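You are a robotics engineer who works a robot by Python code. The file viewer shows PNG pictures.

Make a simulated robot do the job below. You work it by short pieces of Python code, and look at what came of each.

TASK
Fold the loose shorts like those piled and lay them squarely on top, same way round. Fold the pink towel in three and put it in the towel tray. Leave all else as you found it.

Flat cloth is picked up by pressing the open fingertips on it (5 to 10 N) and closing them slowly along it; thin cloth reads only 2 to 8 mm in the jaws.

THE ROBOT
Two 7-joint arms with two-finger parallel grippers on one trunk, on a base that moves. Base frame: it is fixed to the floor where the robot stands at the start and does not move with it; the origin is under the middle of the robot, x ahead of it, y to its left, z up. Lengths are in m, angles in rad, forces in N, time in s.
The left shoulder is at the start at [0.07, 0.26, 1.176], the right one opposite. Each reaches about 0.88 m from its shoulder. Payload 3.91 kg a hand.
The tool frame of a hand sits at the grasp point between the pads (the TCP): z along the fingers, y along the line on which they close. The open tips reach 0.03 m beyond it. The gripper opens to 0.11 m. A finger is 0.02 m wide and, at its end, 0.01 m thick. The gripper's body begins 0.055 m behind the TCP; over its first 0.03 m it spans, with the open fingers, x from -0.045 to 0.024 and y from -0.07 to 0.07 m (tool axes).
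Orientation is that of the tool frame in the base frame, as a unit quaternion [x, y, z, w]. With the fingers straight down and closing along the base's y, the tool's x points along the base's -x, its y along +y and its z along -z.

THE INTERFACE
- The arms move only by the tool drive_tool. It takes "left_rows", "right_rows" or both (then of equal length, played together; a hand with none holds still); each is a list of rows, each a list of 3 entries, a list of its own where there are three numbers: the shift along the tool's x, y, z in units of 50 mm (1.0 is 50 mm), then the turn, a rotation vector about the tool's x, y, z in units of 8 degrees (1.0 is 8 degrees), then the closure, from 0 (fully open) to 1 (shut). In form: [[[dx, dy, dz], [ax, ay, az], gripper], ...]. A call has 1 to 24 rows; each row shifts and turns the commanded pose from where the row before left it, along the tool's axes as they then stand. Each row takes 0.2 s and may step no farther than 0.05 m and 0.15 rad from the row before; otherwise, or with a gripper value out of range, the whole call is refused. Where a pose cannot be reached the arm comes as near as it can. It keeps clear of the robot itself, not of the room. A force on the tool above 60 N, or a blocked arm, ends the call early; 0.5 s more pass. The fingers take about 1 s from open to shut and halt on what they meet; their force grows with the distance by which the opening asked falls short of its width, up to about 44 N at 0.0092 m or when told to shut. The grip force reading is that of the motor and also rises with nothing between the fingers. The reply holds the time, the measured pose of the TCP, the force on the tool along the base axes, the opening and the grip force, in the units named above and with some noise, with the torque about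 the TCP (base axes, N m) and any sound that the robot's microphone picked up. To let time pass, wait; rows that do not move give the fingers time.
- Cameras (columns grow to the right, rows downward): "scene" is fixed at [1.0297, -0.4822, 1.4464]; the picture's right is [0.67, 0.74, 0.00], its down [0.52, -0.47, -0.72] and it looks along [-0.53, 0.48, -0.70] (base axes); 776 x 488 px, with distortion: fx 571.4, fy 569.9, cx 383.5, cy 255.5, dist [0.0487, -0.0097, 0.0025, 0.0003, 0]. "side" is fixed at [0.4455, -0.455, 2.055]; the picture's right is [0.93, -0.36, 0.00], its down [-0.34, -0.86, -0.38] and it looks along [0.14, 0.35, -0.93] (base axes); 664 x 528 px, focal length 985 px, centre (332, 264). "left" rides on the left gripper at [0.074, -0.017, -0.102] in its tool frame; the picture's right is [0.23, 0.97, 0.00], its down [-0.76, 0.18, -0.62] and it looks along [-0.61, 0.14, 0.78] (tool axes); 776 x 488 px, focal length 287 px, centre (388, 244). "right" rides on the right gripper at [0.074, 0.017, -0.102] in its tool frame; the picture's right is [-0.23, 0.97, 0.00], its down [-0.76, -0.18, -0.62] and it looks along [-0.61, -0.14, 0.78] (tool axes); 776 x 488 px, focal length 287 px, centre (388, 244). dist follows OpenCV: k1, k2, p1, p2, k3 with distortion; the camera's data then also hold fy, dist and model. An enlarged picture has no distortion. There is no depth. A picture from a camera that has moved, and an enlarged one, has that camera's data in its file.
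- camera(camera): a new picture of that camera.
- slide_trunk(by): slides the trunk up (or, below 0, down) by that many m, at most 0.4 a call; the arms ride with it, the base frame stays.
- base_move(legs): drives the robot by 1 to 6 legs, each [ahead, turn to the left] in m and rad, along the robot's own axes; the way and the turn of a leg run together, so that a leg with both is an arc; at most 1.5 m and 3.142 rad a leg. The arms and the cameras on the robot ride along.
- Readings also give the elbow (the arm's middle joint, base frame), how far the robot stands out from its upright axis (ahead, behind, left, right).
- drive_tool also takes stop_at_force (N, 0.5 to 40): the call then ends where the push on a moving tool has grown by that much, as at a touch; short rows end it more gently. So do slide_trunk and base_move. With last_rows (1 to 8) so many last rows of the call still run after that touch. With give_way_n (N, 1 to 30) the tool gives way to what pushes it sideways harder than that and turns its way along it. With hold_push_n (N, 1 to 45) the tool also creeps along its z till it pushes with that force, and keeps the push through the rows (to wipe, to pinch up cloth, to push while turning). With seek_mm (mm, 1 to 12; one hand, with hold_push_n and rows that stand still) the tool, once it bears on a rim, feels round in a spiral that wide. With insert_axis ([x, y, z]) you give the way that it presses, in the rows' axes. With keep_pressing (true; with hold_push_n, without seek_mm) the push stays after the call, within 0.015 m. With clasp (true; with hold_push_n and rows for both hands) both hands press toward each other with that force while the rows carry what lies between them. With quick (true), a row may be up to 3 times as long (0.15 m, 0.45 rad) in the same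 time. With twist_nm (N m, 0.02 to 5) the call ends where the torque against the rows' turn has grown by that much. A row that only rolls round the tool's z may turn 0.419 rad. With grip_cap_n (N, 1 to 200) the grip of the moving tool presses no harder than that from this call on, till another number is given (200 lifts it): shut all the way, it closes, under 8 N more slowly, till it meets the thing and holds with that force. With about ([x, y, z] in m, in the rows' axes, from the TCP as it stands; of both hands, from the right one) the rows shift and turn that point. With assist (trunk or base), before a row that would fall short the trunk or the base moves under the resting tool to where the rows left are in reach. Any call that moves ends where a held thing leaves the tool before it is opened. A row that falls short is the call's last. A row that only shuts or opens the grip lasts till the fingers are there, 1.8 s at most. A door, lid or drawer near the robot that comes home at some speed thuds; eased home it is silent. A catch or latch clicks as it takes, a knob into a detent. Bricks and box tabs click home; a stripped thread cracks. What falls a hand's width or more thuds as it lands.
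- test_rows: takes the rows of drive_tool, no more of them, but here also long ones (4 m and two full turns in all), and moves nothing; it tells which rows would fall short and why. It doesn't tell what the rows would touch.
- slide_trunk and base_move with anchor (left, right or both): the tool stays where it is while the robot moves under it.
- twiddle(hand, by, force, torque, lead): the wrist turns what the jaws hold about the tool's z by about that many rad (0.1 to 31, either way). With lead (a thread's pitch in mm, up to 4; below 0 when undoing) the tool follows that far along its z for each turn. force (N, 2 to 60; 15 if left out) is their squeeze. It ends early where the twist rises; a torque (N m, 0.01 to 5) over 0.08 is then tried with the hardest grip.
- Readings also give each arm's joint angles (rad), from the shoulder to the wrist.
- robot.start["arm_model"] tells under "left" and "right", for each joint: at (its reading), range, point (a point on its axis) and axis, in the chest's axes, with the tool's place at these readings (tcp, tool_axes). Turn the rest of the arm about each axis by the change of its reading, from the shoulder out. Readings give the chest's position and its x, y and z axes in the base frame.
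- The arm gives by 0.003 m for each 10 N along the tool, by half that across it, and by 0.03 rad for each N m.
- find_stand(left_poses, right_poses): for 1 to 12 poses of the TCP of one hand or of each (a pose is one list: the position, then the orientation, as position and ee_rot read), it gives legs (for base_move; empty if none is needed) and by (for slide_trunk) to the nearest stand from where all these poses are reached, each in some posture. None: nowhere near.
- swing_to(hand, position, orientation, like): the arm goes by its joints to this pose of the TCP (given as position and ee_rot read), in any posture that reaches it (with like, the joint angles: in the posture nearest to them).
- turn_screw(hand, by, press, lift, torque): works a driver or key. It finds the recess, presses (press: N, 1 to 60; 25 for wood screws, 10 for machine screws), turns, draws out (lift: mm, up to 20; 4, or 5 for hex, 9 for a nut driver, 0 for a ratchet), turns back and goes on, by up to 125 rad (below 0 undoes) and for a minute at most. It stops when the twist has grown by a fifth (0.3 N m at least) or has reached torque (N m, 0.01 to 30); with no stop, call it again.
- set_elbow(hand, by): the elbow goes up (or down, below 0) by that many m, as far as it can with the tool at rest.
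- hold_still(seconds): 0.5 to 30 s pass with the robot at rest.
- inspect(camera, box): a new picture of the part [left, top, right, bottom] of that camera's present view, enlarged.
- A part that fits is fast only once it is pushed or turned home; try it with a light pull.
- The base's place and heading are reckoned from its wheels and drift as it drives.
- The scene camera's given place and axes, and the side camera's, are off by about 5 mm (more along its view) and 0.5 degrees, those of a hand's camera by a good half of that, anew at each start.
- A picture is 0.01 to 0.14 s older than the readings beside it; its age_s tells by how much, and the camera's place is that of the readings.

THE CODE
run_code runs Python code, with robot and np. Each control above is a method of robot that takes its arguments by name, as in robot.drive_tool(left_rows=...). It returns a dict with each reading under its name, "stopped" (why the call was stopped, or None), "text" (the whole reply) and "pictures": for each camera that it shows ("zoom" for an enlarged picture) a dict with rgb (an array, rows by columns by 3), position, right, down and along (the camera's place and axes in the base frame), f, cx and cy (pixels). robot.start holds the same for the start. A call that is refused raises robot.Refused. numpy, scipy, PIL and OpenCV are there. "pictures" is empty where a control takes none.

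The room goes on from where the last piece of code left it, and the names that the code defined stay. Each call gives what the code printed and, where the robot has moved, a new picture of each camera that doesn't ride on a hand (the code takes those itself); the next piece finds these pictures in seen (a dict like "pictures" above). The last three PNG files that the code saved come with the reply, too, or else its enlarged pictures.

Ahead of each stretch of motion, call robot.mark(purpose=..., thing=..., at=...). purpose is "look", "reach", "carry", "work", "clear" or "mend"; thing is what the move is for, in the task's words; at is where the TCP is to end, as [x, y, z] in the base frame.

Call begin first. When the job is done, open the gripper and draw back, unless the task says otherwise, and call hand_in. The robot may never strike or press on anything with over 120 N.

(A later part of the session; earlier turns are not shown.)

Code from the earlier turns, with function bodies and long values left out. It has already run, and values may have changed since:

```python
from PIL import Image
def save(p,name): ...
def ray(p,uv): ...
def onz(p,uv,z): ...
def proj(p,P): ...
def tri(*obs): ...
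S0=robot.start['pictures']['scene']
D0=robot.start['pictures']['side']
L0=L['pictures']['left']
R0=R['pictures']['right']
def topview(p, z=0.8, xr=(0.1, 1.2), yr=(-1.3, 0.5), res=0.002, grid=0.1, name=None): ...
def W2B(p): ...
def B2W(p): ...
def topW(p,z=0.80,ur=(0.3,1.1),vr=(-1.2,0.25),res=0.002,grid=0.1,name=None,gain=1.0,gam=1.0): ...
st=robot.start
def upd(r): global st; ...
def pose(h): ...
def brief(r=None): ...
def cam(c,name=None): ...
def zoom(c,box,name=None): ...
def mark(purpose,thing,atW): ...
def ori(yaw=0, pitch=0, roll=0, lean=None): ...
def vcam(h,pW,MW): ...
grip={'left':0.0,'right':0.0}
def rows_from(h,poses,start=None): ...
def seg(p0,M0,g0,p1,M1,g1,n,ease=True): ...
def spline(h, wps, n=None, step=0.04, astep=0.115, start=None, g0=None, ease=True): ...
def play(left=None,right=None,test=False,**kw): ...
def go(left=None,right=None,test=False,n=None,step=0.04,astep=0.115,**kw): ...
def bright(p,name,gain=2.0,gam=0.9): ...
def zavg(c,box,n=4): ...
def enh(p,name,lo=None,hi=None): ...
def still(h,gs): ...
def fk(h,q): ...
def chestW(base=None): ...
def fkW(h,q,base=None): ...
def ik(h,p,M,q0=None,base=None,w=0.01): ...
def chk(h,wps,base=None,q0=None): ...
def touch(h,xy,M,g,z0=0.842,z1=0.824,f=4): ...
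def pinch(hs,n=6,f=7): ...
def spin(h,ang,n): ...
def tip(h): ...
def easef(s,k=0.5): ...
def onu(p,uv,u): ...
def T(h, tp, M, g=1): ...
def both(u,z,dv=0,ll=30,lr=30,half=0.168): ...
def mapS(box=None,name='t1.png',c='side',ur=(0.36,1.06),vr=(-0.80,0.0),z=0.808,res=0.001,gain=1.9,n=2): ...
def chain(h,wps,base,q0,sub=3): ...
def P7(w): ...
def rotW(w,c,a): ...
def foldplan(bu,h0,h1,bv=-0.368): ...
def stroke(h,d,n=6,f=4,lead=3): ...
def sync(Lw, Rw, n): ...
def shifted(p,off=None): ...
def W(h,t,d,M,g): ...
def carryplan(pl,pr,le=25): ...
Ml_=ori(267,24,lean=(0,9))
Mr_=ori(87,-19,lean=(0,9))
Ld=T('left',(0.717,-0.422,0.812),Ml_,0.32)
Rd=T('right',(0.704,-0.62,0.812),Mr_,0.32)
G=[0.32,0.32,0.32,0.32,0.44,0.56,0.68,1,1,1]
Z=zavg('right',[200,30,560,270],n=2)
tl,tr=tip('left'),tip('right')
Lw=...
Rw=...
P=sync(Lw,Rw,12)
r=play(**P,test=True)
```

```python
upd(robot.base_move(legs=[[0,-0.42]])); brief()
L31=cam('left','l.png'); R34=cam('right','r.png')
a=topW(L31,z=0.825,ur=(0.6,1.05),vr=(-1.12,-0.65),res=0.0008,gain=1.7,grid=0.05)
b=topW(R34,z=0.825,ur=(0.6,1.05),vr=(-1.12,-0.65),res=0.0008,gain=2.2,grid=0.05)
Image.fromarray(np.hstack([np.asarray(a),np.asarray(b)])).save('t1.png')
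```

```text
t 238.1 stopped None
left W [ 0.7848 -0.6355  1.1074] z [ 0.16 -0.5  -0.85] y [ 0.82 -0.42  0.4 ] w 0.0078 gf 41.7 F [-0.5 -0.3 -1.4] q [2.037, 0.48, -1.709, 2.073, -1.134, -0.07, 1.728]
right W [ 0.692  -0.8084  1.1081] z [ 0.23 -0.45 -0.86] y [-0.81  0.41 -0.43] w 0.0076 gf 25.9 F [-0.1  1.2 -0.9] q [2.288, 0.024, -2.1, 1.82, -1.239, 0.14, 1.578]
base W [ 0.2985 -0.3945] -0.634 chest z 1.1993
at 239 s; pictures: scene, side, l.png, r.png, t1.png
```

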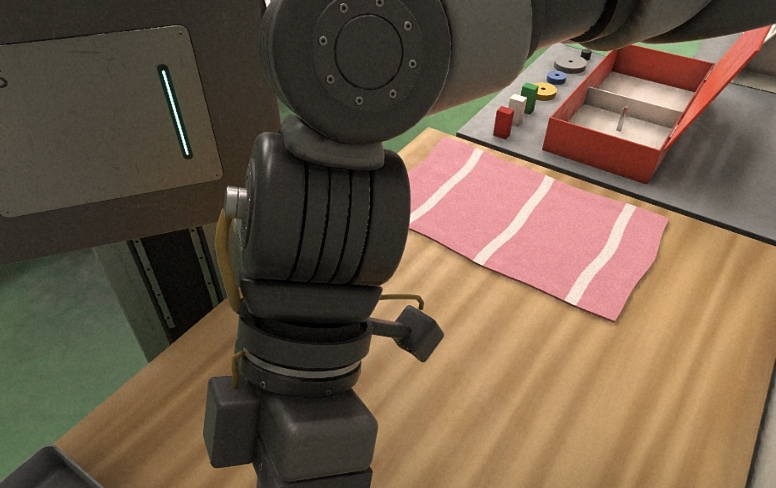

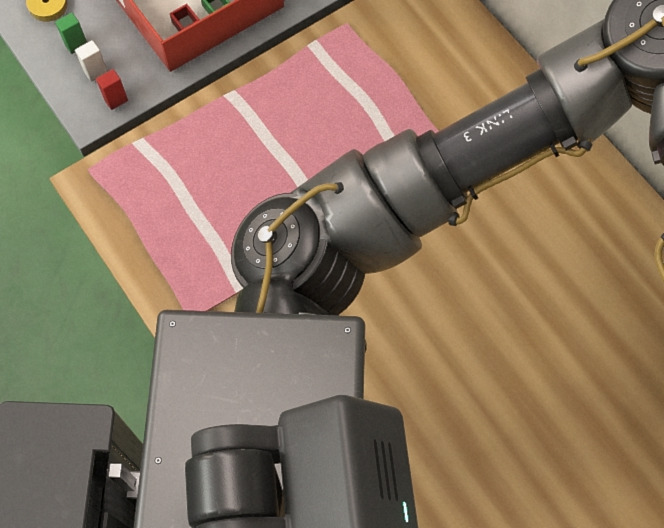

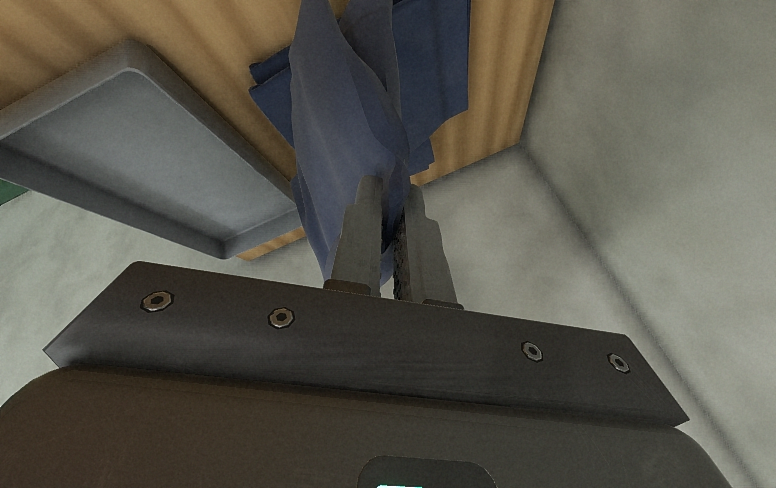

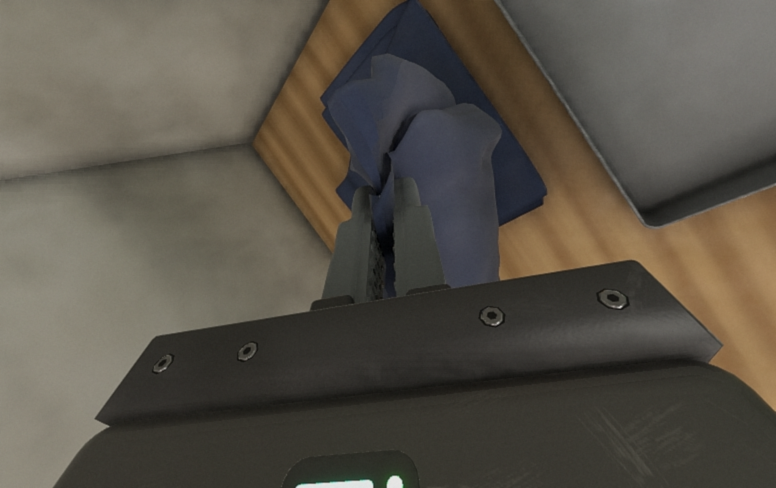

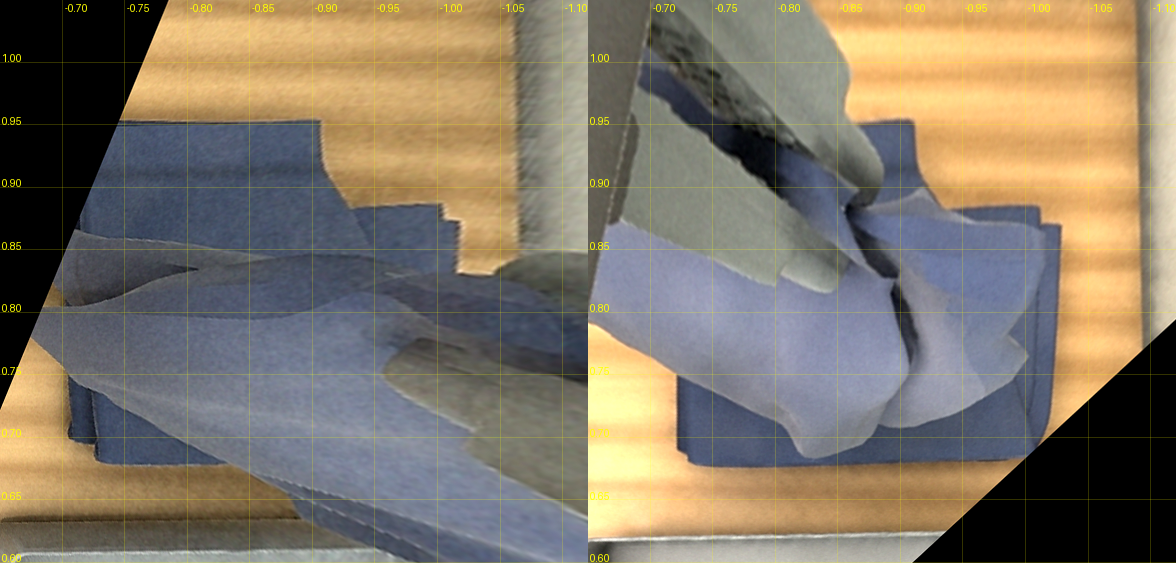

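```python
def lay(u,z,ll,lr): return T('left',(u,-0.748,z),ori(272,24,lean=(0,ll))),T('right',(u+0.007,-0.9425,z),ori(92,-19,lean=(0,lr)))
w=lay(0.925,1.075,38,42)
mid=(T('left',(0.85,-0.70,1.085),ori(257,24,lean=(-10,31))),T('right',(0.807,-0.889,1.085),ori(77,-19,lean=(-10,34))))
LAY=[lay(0.925,1.04,38,42),lay(0.893,0.995,36,39),lay(0.83,0.937,33,35),lay(0.77,0.887,30,31),lay(0.737,0.857,28,28),lay(0.729,0.849,28,28)]
P=sync([mid[0],w[0]]+[x[0] for x in LAY],[mid[1],w[1]]+[x[1] for x in LAY],24)
r=play(**P,test=True)
chk('right',[mid[1],w[1]]+[x[1] for x in LAY])
if 'every row' in r['text']:
    P=sync([mid[0],w[0]],[mid[1],w[1]],13)
    print([round(float(np.linalg.norm((a[0]+0.03*a[1][:,2])-(b[0]+0.03*b[1][:,2]))),3) for a,b in zip(P['left'],P['right'])])
    play(**P); brief(); print(B2W(st['right_elbow']))
    L32=cam('left','l.png'); R35=cam('right','r.png')
```

```text
every row is in reach
right [ 0.793 -0.877  1.109] q [ 2.19  0.05 -2.24  1.5  -0.96  0.    1.14] err 0.000 0.00 elbow [ 0.46 -0.83  1.4 ]
right [ 0.913 -0.933  1.096] q [ 1.99 -0.04 -2.39  0.97 -0.59  0.11  0.73] err 0.000 0.00 elbow [ 0.51 -0.83  1.33]
right [ 0.913 -0.933  1.061] q [ 1.93 -0.04 -2.4   0.98 -0.56  0.06  0.74] err 0.000 0.00 elbow [ 0.52 -0.83  1.31]
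right [ 0.882 -0.933  1.017] q [ 1.92  0.01 -2.42  1.13 -0.56 -0.03  0.76] err 0.000 0.00 elbow [ 0.51 -0.85  1.31]
right [ 0.82  -0.933  0.96 ] q [ 1.91  0.1  -2.45  1.37 -0.56 -0.17  0.79] err 0.000 0.00 elbow [ 0.49 -0.88  1.3 ]
right [ 0.762 -0.933  0.911] q [ 1.89  0.16 -2.5   1.55 -0.55 -0.28  0.81] err 0.000 0.00 elbow [ 0.47 -0.9   1.29]
right [ 0.73  -0.933  0.882] q [ 1.86  0.19 -2.52  1.61 -0.57 -0.33  0.8 ] err 0.000 0.00 elbow [ 0.47 -0.91  1.28]
right [ 0.722 -0.933  0.874] q [ 1.85  0.21 -2.52  1.63 -0.56 -0.36  0.8 ] err 0.000 0.00 elbow [ 0.46 -0.91  1.28]
[0.194, 0.194, 0.194, 0.194, 0.194, 0.194, 0.194, 0.194, 0.194, 0.194, 0.194, 0.195, 0.195]
t 244.2 stopped None
left W [ 0.9078 -0.7346  1.0965] z [ 0.57 -0.41 -0.71] y [0.79 0.03 0.62] w 0.0077 gf 40.9 F [ 0.4 -1.5 -1.7] q [1.965, 0.18, -1.876, 1.524, -1.19, -0.365, 1.854]
right W [ 0.9126 -0.9317  1.0964] z [ 0.64 -0.33 -0.7 ] y [-0.74 -0.03 -0.67] w 0.0076 gf 25.9 F [-0.3  3.1 -1.8] q [1.927, 0.003, -2.185, 0.93, -0.73, 0.031, 0.567]
base W [ 0.2985 -0.3945] -0.634 chest z 1.199
[ 0.5095 -0.8414  1.314 ]
at 245 s; pictures: scene, side, l.png, r.png
```

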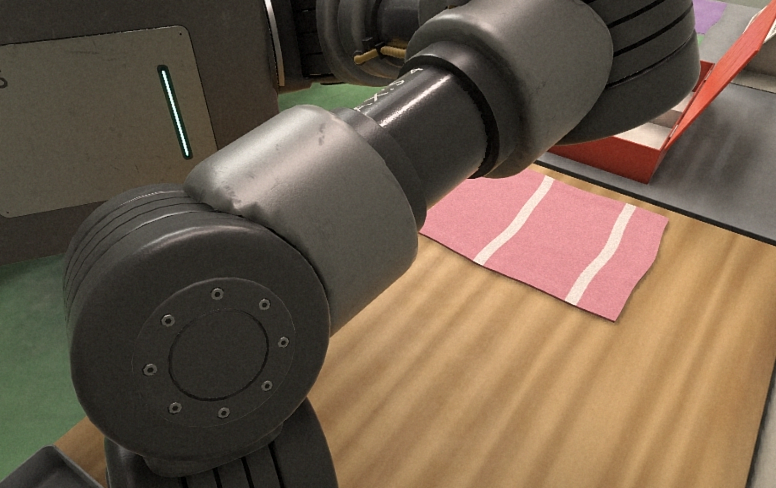

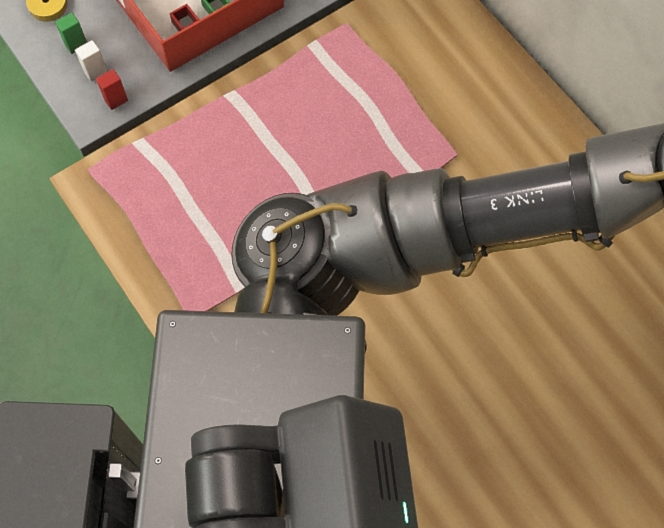

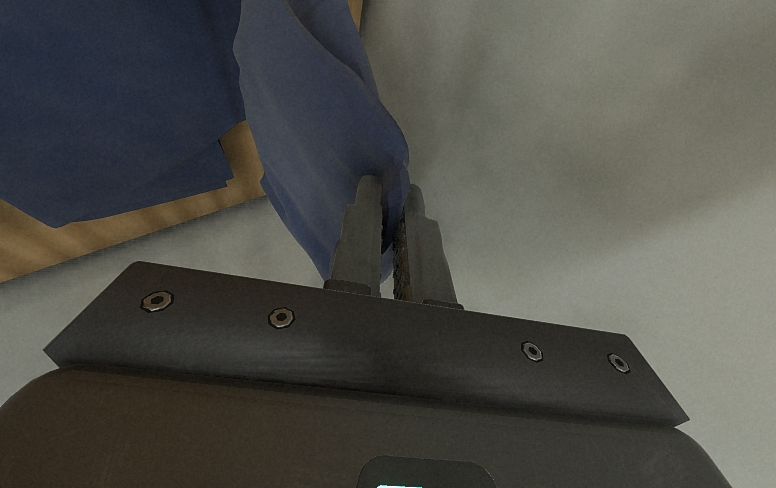

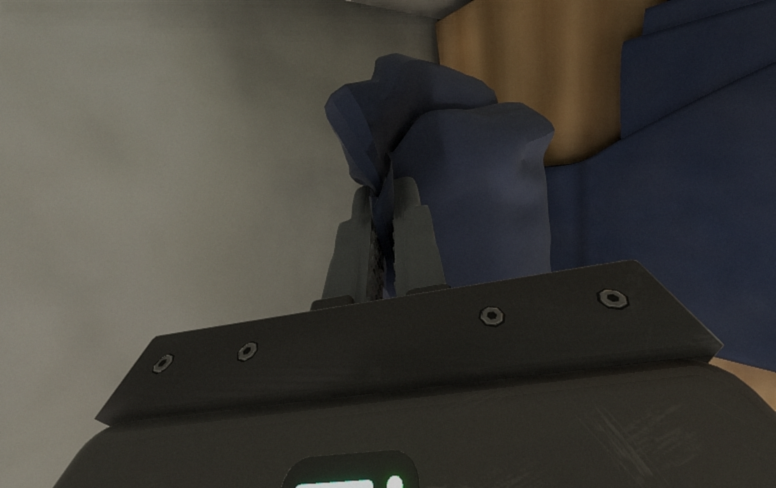

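```python
print([B2W(onz(R35,uv,0.93)).round(3).tolist() for uv in [(552,130),(550,250)]],[B2W(onz(L32,uv,0.93)).round(3).tolist() for uv in [(235,50),(262,180)]])
play(**sync([x[0] for x in LAY[:3]],[x[1] for x in LAY[:3]],10)); brief()
L33=cam('left'); R36=cam('right'); enh(L33,'l.png'); enh(R36,'r.png')
```

```text
[[0.903, -0.957, 0.93], [0.904, -0.86, 0.93]] [[0.899, -0.758, 0.93], [0.898, -0.892, 0.93]]
t 249.3 stopped None
left W [ 0.8141 -0.7368  0.9592] z [ 0.51 -0.41 -0.76] y [0.84 0.04 0.55] w 0.0077 gf 41.0 F [ 0.5 -1.  -0.9] q [1.745, 0.061, -1.92, 1.676, -1.216, -0.574, 2.155]
right W [ 0.82   -0.9332  0.9601] z [ 0.56 -0.33 -0.76] y [-0.81 -0.04 -0.58] w 0.0076 gf 25.4 F [-0.1  2.2 -0.8] q [1.799, 0.209, -2.162, 1.353, -0.742, -0.286, 0.6]
base W [ 0.2986 -0.3945] -0.634 chest z 1.1994
at 250 s; pictures: scene, side, l.png, r.png
```

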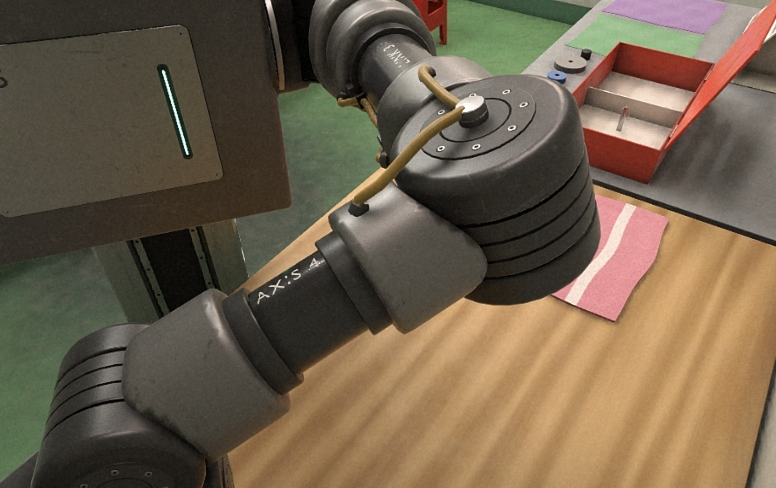

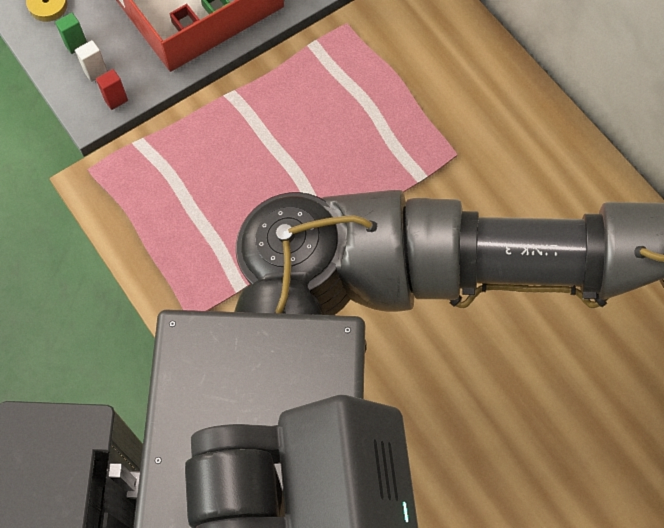

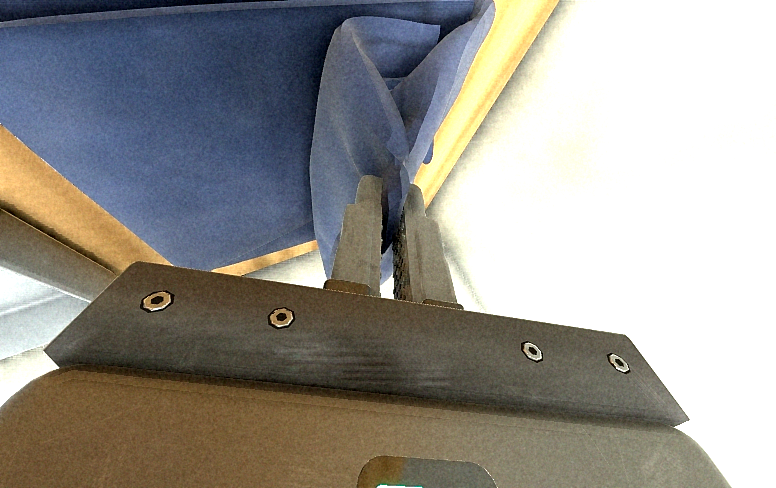

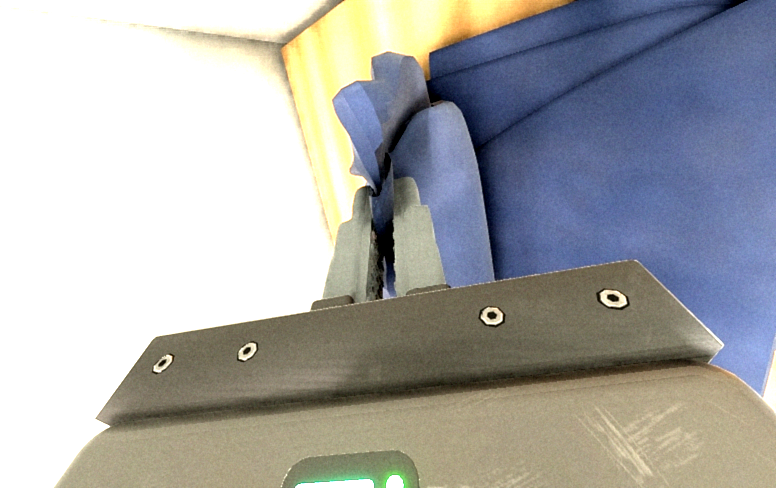

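```python
print('hem inner',B2W(onz(L33,(440,27),0.828)),'waist left',B2W(onz(L33,(490,2),0.832)),'pile left edge',B2W(onz(L33,(100,19),0.825)),B2W(onz(L33,(400,3),0.825)))
play(**sync([x[0] for x in LAY[3:]],[x[1] for x in LAY[3:]],9)); brief(); print(B2W(st['right_elbow']))
L34=cam('left'); R37=cam('right'); bright(L34,'l.png',1.5); bright(R37,'r.png',2.2)
```

```text
hem inner [ 0.9226 -0.7292  0.828 ] waist left [ 0.9549 -0.7115  0.832 ] pile left edge [ 0.7352 -0.725   0.825 ] [ 0.8867 -0.7167  0.825 ]
t 251.8 stopped None
left W [ 0.7159 -0.736   0.8735] z [ 0.44 -0.41 -0.8 ] y [0.88 0.04 0.47] w 0.0077 gf 41.5 F [ 1.1 -1.1 -0.3] q [1.585, -0.108, -1.967, 1.7, -1.271, -0.677, 2.4]
right W [ 0.722  -0.933   0.8746] z [ 0.45 -0.33 -0.83] y [-0.88 -0.03 -0.47] w 0.0076 gf 25.5 F [ 1.1  2.2 -0.2] q [1.702, 0.351, -2.185, 1.602, -0.798, -0.454, 0.621]
base W [ 0.2986 -0.3945] -0.634 chest z 1.2001
[ 0.4339 -0.9478  1.23  ]
at 252 s; pictures: scene, side, l.png, r.png
```

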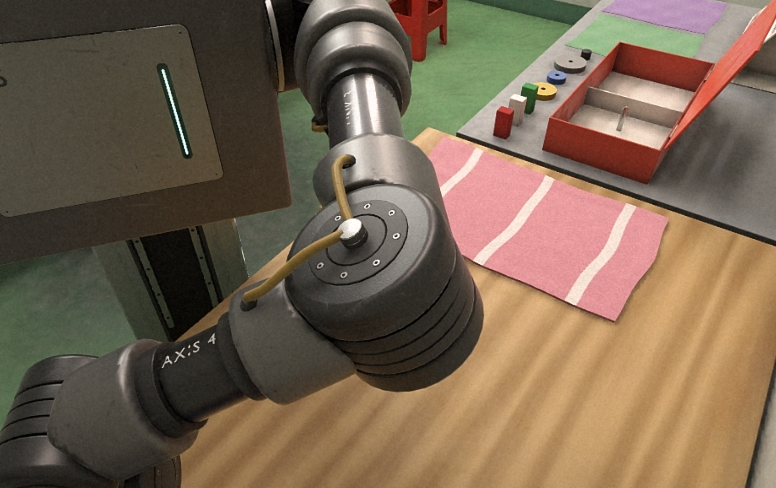

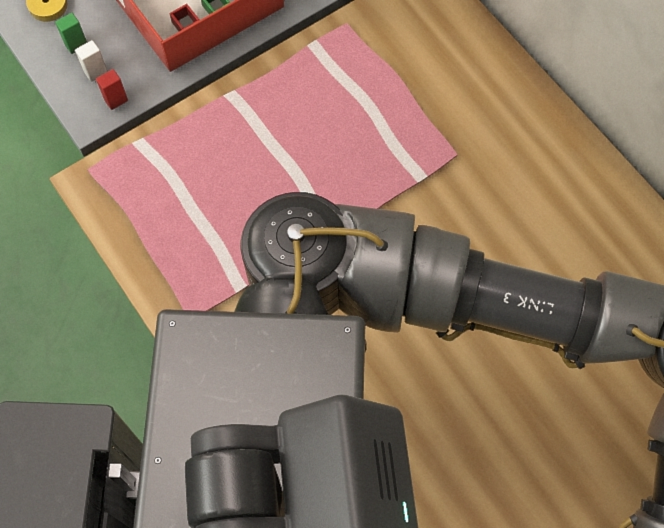

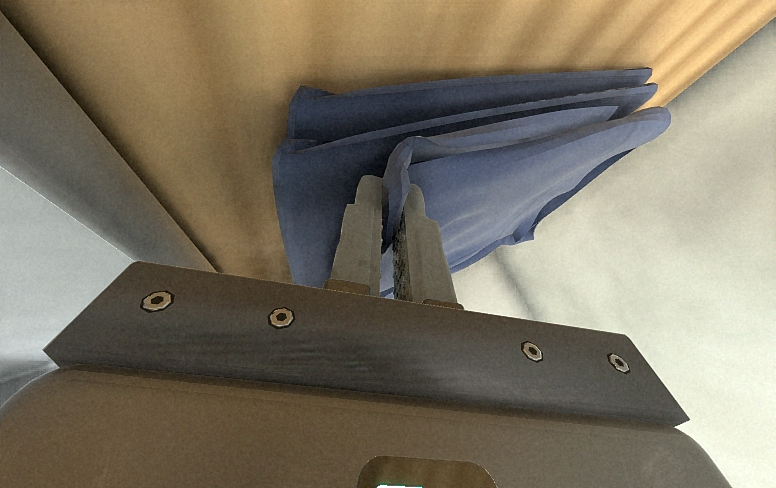

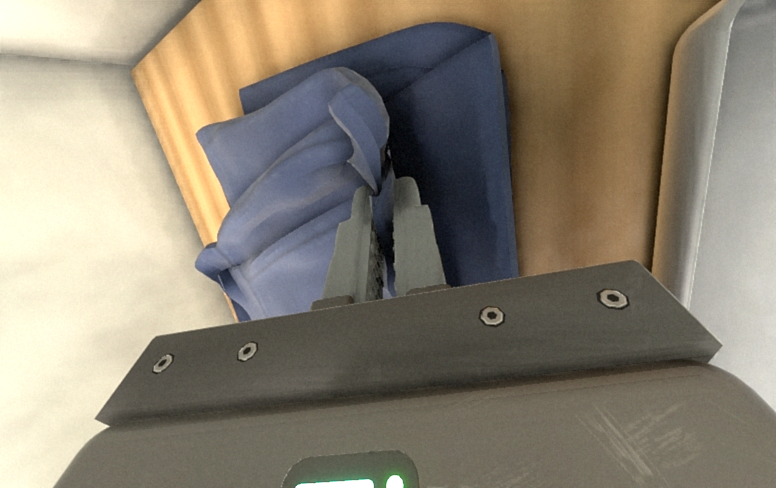

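```python
for n_,uv,z in [('hem outer',(197,132),0.833),('waist outer',(197,265),0.845),('nose outer',(345,68),0.838),('pile nose right',(492,33),0.825),('pile hem low',(240,90),0.812)]: print(n_,B2W(onz(R37,uv,z)))
for n_,uv,z in [('waist left',(670,115),0.834),('hem inner',(617,108),0.83),('pile far left',(657,86),0.824),('pile near left',(277,150),0.825),('nose left',(410,138),0.84)]: print(n_,B2W(onz(L34,uv,z)))
X,e=tri((L34,(533,240)),(R37,(197,265))); print('waist outer',B2W(X),e)
X,e=tri((R36,(430,52)),(R37,(240,90))); print('pile hem low',B2W(X),e)
topW(R37,z=0.832,ur=(0.64,1.02),vr=(-1.08,-0.80),res=0.0006,gain=2.4,grid=0.02,name='t1.png')
```

```text
hem outer [ 0.9324 -1.0108  0.833 ]
waist outer [ 1.0129 -0.8826  0.845 ]
nose outer [ 0.7561 -1.0113  0.838 ]
pile nose right [ 0.6857 -1.0063  0.825 ]
pile hem low [ 0.8852 -1.0335  0.812 ]
waist left [ 0.997  -0.7329  0.834 ]
hem inner [ 0.9098 -0.7222  0.83  ]
pile far left [ 0.948  -0.7115  0.824 ]
pile near left [ 0.6807 -0.7293  0.825 ]
nose left [ 0.735  -0.7153  0.84  ]
waist outer [ 0.9653 -0.894   0.8631] [0.0010050226192000011, 0.0010050226191998476]
pile hem low [ 0.8691 -1.0299  0.8233] [0.0008556795786252618, 0.0008556795786255433]
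at 252 s; pictures: t1.png
```

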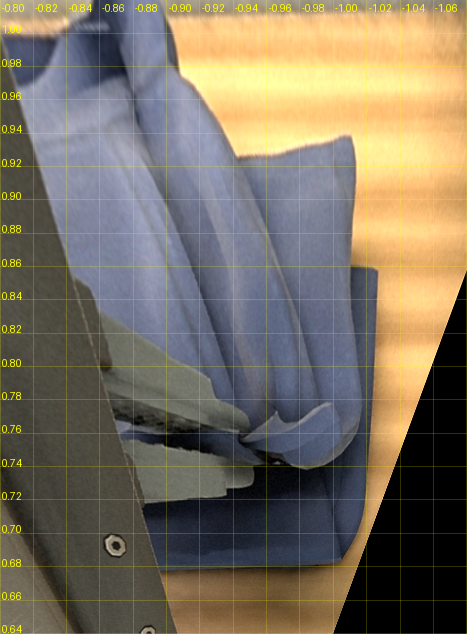

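```python
print('left cam',B2W(L34['position']))
pl,Ml1=pose('left'); pr,Mr1=pose('right'); d=np.array([-0.021,-0.003,0.001])
A=seg(pl,Ml1,1,pl+d,Ml1,1,4); B=seg(pr,Mr1,1,pr+d+np.array([-0.002,0,0]),Mr1,1,4)
play(left=A,right=B)
L35=cam('left'); R38=cam('right')
X,e=tri((L35,(533,240)),(R38,(197,265)))
bright(L35,'l0.png',1.5); bright(R38,'r0.png',2.2); brief()
```

```text
left cam [ 0.6674 -0.6278  0.9189]
t 253.3 stopped None
left W [ 0.6951 -0.739   0.8746] z [ 0.44 -0.41 -0.8 ] y [0.88 0.03 0.47] w 0.0077 gf 41.1 F [ 0.8 -0.5 -0.5] q [1.632, -0.183, -2.025, 1.717, -1.258, -0.635, 2.499]
right W [ 0.6998 -0.9357  0.876 ] z [ 0.45 -0.33 -0.83] y [-0.88 -0.04 -0.47] w 0.0076 gf 25.7 F [ 1.   2.2 -0.4] q [1.688, 0.422, -2.136, 1.682, -0.836, -0.506, 0.607]
base W [ 0.2985 -0.3945] -0.634 chest z 1.1992
at 253 s; pictures: scene, side, l0.png, r0.png
```

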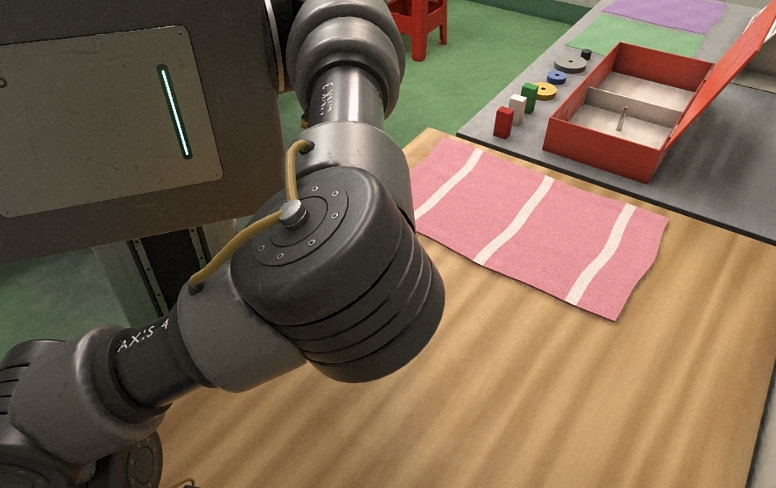

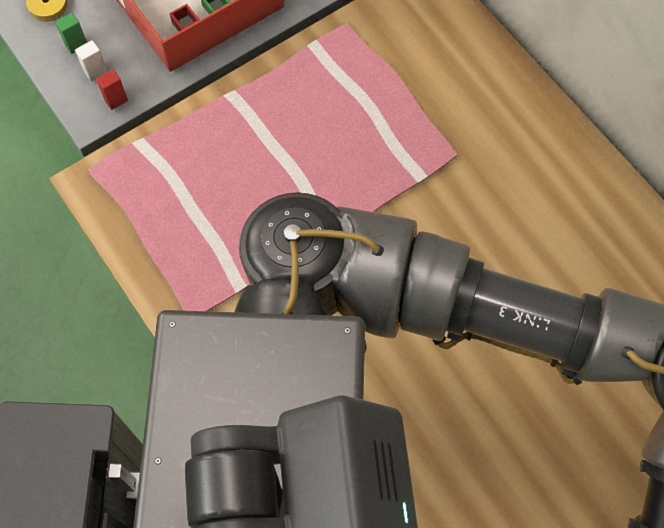

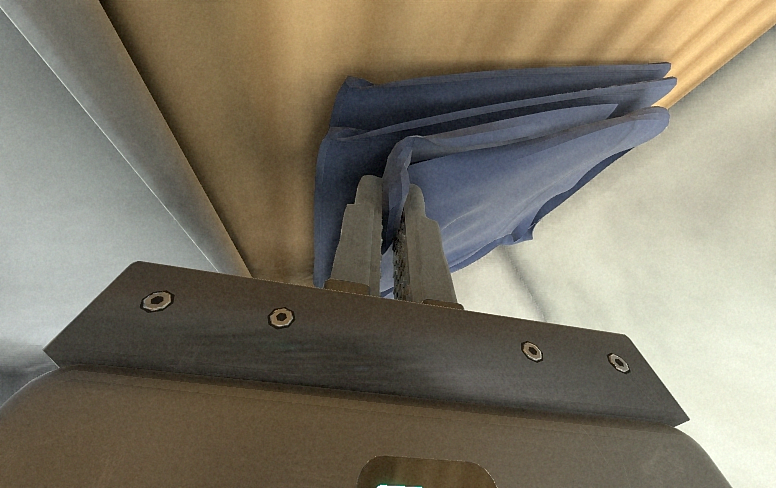

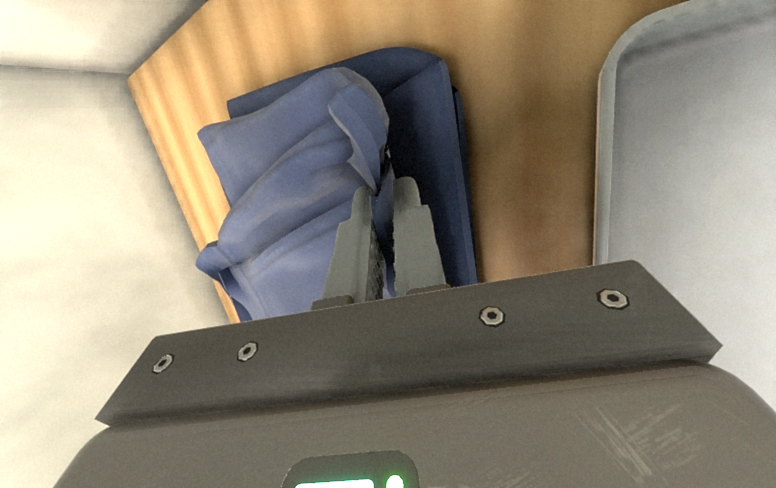

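```python
pl,Ml1=pose('left'); pr,Mr1=pose('right')
def rel(p,M):
    return [(p+np.array([-0.003,0,0.001]),M,0.82),(p+np.array([-0.008,0,0.003]),M,0.64),(p+np.array([-0.012,0,0.004]),M,0.64),(p+np.array([-0.025,0.002,0.009]),M,0.64),(p+np.array([-0.04,0.006,0.022]),M,0.64)]
A=rel(pl,Ml1); B=rel(pr,Mr1)
A+=spline('left',[(pl+np.array([-0.045,0.02,0.08]),Ml1,0.55),((0.76,-0.66,1.10),ori(262,8,lean=(0,8)),0.1)],n=11,start=A[-1][:2],g0=0.64)
B+=spline('right',[(pr+np.array([-0.045,0.015,0.08]),Mr1,0.55),((0.76,-0.90,1.10),ori(85,-14,lean=(0,12)),0.1)],n=11,start=B[-1][:2],g0=0.64)
r=play(left=A,right=B,test=True)
chk('right',[B[4],B[9],B[-1]])
if 'every row' in r['text']:
    mark('clear','folded shorts',B[-1][0])
    play(left=A,right=B); brief(); print(B2W(st['right_elbow']))
    L36=cam('left'); R39=cam('right')
    Zl=zavg('left',[220,20,620,290],n=3); Zr=zavg('right',[180,0,580,290],n=3)
    bright(Zl,'z1.png',1.6); bright(Zr,'z2.png',2.2)
    a=topW(Zl,z=0.835,ur=(0.62,1.02),vr=(-1.09,-0.65),res=0.0008,gain=1.7,grid=0.05)
    b=topW(Zr,z=0.835,ur=(0.62,1.02),vr=(-1.09,-0.65),res=0.0008,gain=2.2,grid=0.05)
    Image.fromarray(np.hstack([np.asarray(a),np.asarray(b)])).save('t1.png')
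```

```text
every row is in reach
right [ 0.66  -0.93   0.898] q [ 1.75  0.5  -2.14  1.86 -0.9  -0.55  0.69] err 0.000 0.00 elbow [ 0.39 -0.98  1.24]
right [ 0.663 -0.914  0.997] q [ 1.97  0.46 -2.07  1.91 -1.1  -0.28  0.84] err 0.000 0.00 elbow [ 0.39 -0.96  1.32]
right [ 0.76 -0.9   1.1 ] q [ 2.08  0.09 -2.08  1.2  -1.27  0.33  0.57] err 0.000 0.00 elbow [ 0.47 -0.86  1.37]
t 257.1 stopped None
left W [ 0.7607 -0.6607  1.1003] z [ 0.11 -0.14 -0.98] y [ 0.98 -0.13  0.13] w 0.0987 gf 0.1 F [ 0.1 -0.6  0.5] q [2.154, 0.164, -1.887, 1.744, -1.21, 0.356, 2.084]
right W [ 0.7599 -0.9013  1.0994] z [ 0.18 -0.24 -0.96] y [-0.98  0.09 -0.2 ] w 0.0995 gf 0.0 F [0.1 0.8 0.1] q [2.054, 0.096, -2.04, 1.178, -1.302, 0.311, 0.532]
base W [ 0.2985 -0.3945] -0.634 chest z 1.1993
[ 0.474  -0.8566  1.363 ]
at 257 s; pictures: scene, side, z1.png, z2.png, t1.png
```

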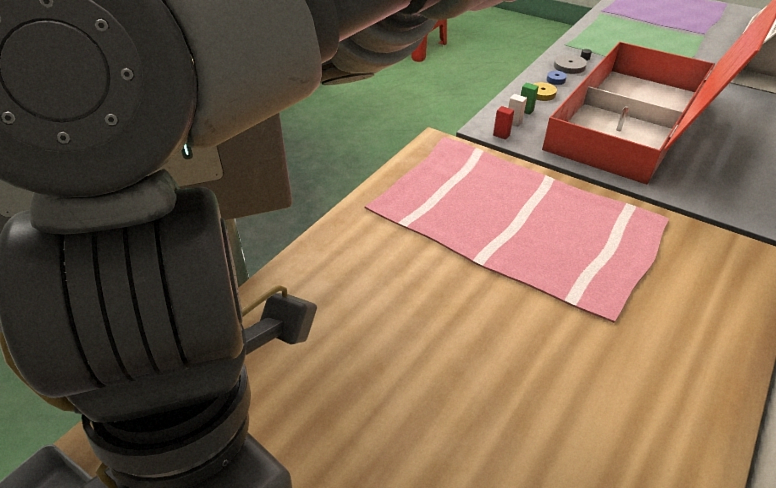

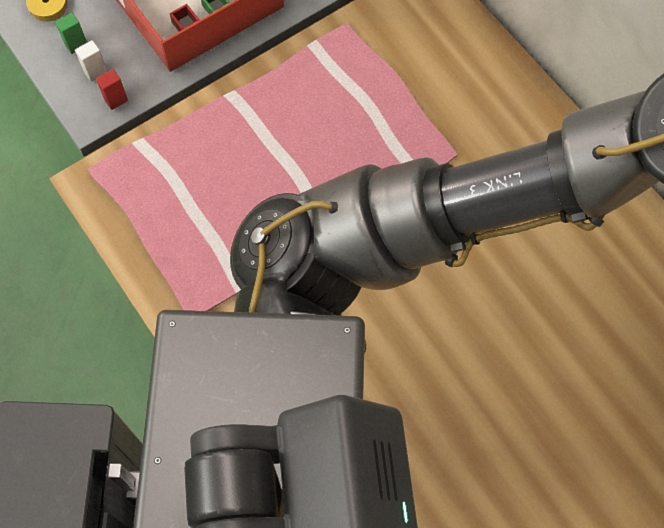

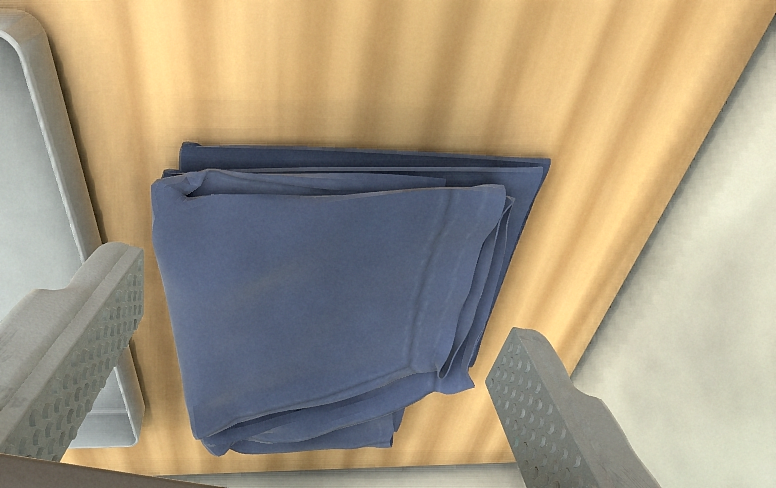

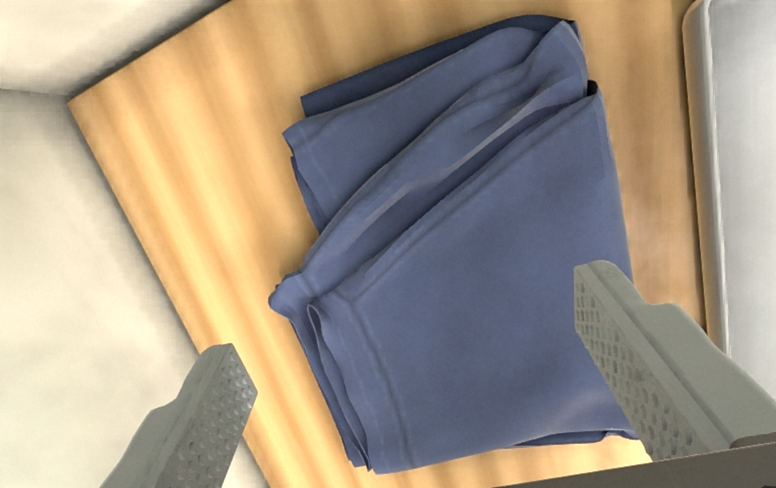

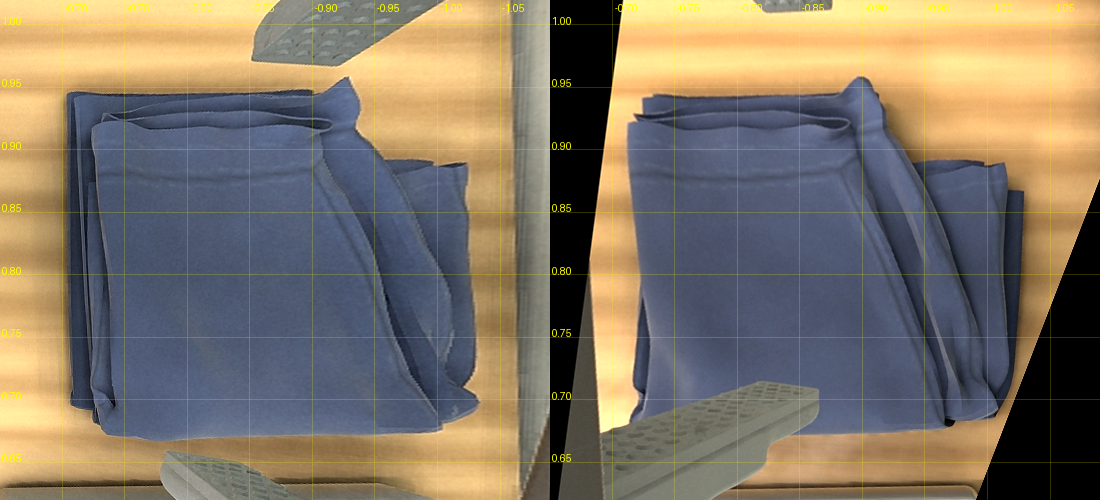

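```python
for n_,a,b in [('waist left',(505,187),(372,470)),('waist outer',(474,387),(269,300)),('hem outer',(392,446),(283,133)),('nose outer top',(196,437),(598,88)),('nose outer',(218,455),(565,22)),('band seam',(412,368),(352,300))]:
    X,e=tri((Zl,a),(Zr,b)); print(n_,B2W(X),np.round(e,4))
print('left leg foot',B2W(onz(R0,(518,10),0.0)))
for n_,a,b in [('box near right top',(549,118),(139,-1)),('box corner',(543,150),(170,70)),('red block top',(505,108),(108,76))]:
    X,e=tri((S0,a),(D0,b)); print(n_,B2W(X),np.round(e,4))
X,e=tri((S0,(665,150)),(L0,(470,310))); print('hinge',B2W(X),e)
X,e=tri((S0,(549,118)),(L0,(527,130))); print('box top corner',B2W(X),e)
for v_ in (0.29,0.31):
    o,d=ray(S0,(775,40)); o=B2W(o); d=B2W(d); print('lid edge',o+d*(v_-o[1])/d[1])
Zt=zavg('scene',[350,120,690,335],n=3)
topW(Zt,z=0.803,ur=(0.36,0.92),vr=(-0.14,0.26),res=0.0008,grid=0.05,name='t1.png')
```

```text
waist left [ 0.9182 -0.722   0.8422] [0.0018 0.0018]
waist outer [ 0.9438 -0.9048  0.8576] [0.0013 0.0013]
hem outer [ 0.8867 -1.0114  0.8428] [0.0009 0.0009]
nose outer top [ 0.6822 -0.966   0.8632] [0.0007 0.0007]
nose outer [ 0.697  -1.0035  0.8566] [0.0039 0.0039]
band seam [ 0.8786 -0.8858  0.851 ] [0.0032 0.0032]
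left leg foot [0.4182 0.1716 0.    ]
box near right top [0.5949 0.3521 0.8462] [0.0263 0.0263]
box corner [0.5996 0.2755 0.7974] [0.0003 0.0003]
red block top [0.5072 0.2731 0.8632] [0.0011 0.0011]
hinge [0.8078 0.2744 0.8738] [0.0022805074787215452, 0.002280507478721443]
box top corner [0.598  0.2786 0.8688] [0.0026926384820575387, 0.0026926384820574385]
lid edge [0.8862 0.29   1.0836]
lid edge [0.8861 0.31   1.0763]
at 257 s; pictures: t1.png
```

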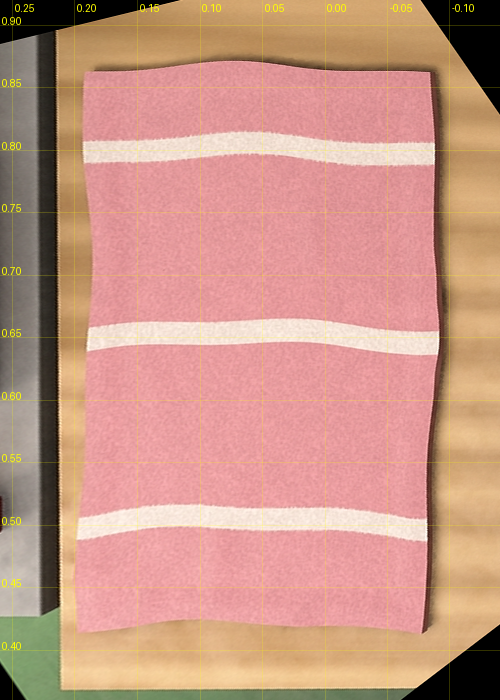

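```python
mark('reach','pink towel',[0.44,-0.05,0.835])
r=upd(robot.base_move(legs=[[-0.413,0],[0,0.784],[0.125,0]])); brief()
Ml_=ori(90,0); Mr_=ori(90,5)
Lw=[((0.49,0.10,1.02),ori(200,0),0.35),T('left',(0.445,0.162,0.875),Ml_,0.55)]
Rw=[((0.60,-0.10,1.0),ori(110,0),0.35),T('right',(0.445,-0.048,0.875),Mr_,0.55)]
Ld=T('left',(0.445,0.162,0.803),Ml_,0.55); Rd=T('right',(0.445,-0.048,0.803),Mr_,0.55)
chk('left',Lw+[Ld]); chk('right',Rw+[Rd])
r=go(left=Lw+[Ld],right=Rw+[Rd],test=True)
```

```text
t 262.7 stopped None
left W [ 0.6111 -0.0249  1.1014] z [ 0.18 -0.03 -0.98] y [0.82 0.55 0.13] w 0.0987 gf 0.1 F [ 0.  -0.4 -0.3] q [2.154, 0.162, -1.885, 1.744, -1.213, 0.356, 2.084]
right W [ 0.7712 -0.2045  1.1012] z [ 0.29 -0.06 -0.95] y [-0.78 -0.59 -0.2 ] w 0.0995 gf 0.1 F [-0.6  0.6  0.4] q [2.054, 0.096, -2.039, 1.18, -1.304, 0.307, 0.534]
base W [ 0.0936 -0.1329] 0.096 chest z 1.1993
left [0.49 0.1  1.02] q [ 2.11  0.5  -1.99  2.26 -1.16  0.27  0.4 ] err 0.000 0.00 elbow [0.43 0.32 1.37]
left [0.445 0.162 0.905] q [ 1.84  0.67 -2.12  2.37 -1.15 -0.11 -1.61] err 0.000 0.00 elbow [0.42 0.37 1.27]
left [0.445 0.162 0.833] q [ 1.66  0.64 -2.18  2.25 -1.08 -0.28 -1.72] err 0.000 0.00 elbow [0.44 0.37 1.21]
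right [ 0.6 -0.1  1. ] q [ 1.88  0.02 -1.81  1.57 -1.33  0.31  1.29] err 0.000 0.00 elbow [ 0.55 -0.33  1.31]
right [ 0.445 -0.051  0.905] q [ 1.65 -0.12 -1.78  1.96 -1.27 -0.05  2.17] err 0.000 0.00 elbow [ 0.55 -0.28  1.22]
right [ 0.445 -0.051  0.833] q [ 1.51 -0.14 -1.9   1.87 -1.2  -0.19  2.07] err 0.000 0.00 elbow [ 0.55 -0.27  1.17]
every row is in reach
at 263 s; pictures: scene, side
```

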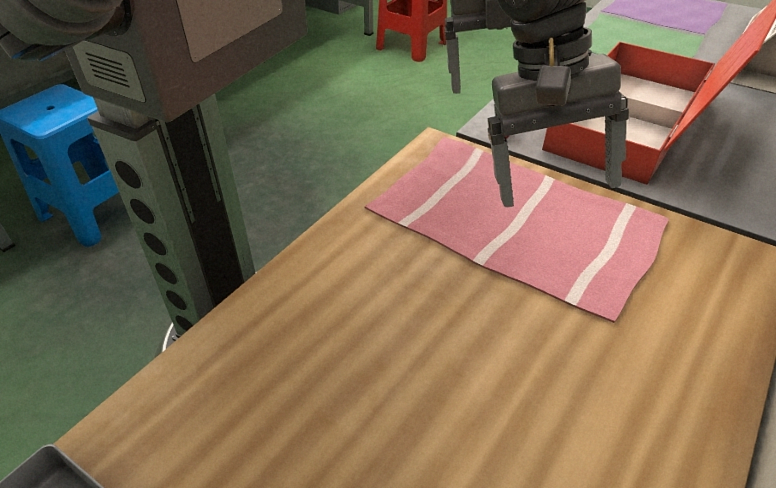

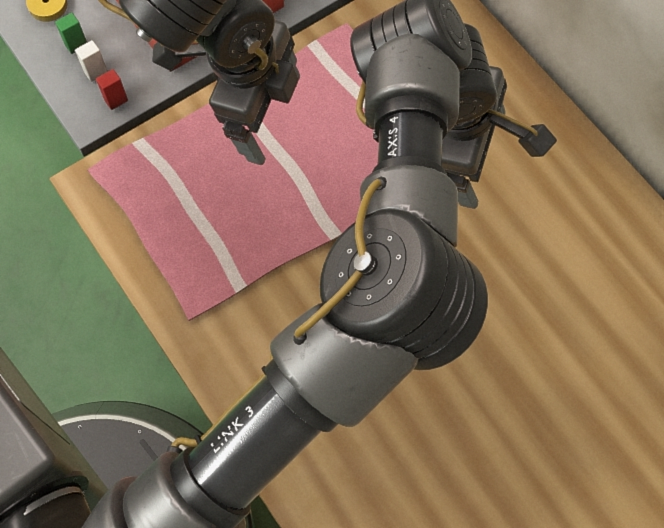

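```python
L37=cam('left'); R40=cam('right')
go(left=Lw,right=Rw,astep=0.128); brief()
L38=cam('left'); R41=cam('right')
a=topW(R40,z=0.803,ur=(0.36,0.92),vr=(-0.14,0.26),res=0.001,grid=0.05,gain=1.3)
b=topW(L38,z=0.803,ur=(0.36,0.92),vr=(-0.14,0.26),res=0.001,grid=0.05)
c=topW(R41,z=0.803,ur=(0.36,0.92),vr=(-0.14,0.26),res=0.001,grid=0.05,gain=1.3)
Image.fromarray(np.hstack([np.asarray(x) for x in (a,b,c)])).save('t1.png')
save(L38,'l.png'); save(R41,'r.png')
```

```text
t 270.6 stopped None
left W [0.4474 0.1621 0.9038] z [-0.  0. -1.] y [-1. -0.  0.] w 0.0487 gf 0.0 F [ 0.1 -0.1 -0.1] q [1.873, 0.649, -2.173, 2.368, -1.11, -0.112, -1.614]
right W [ 0.4477 -0.0503  0.9042] z [-0.    0.08 -1.  ] y [-1.  0.  0.] w 0.0505 gf 0.1 F [-0.2  0.5 -0.3] q [1.714, -0.136, -1.845, 1.967, -1.175, -0.024, 2.182]
base W [ 0.0938 -0.133 ] 0.096 chest z 1.1997
at 271 s; pictures: scene, side, t1.png, l.png, r.png
```

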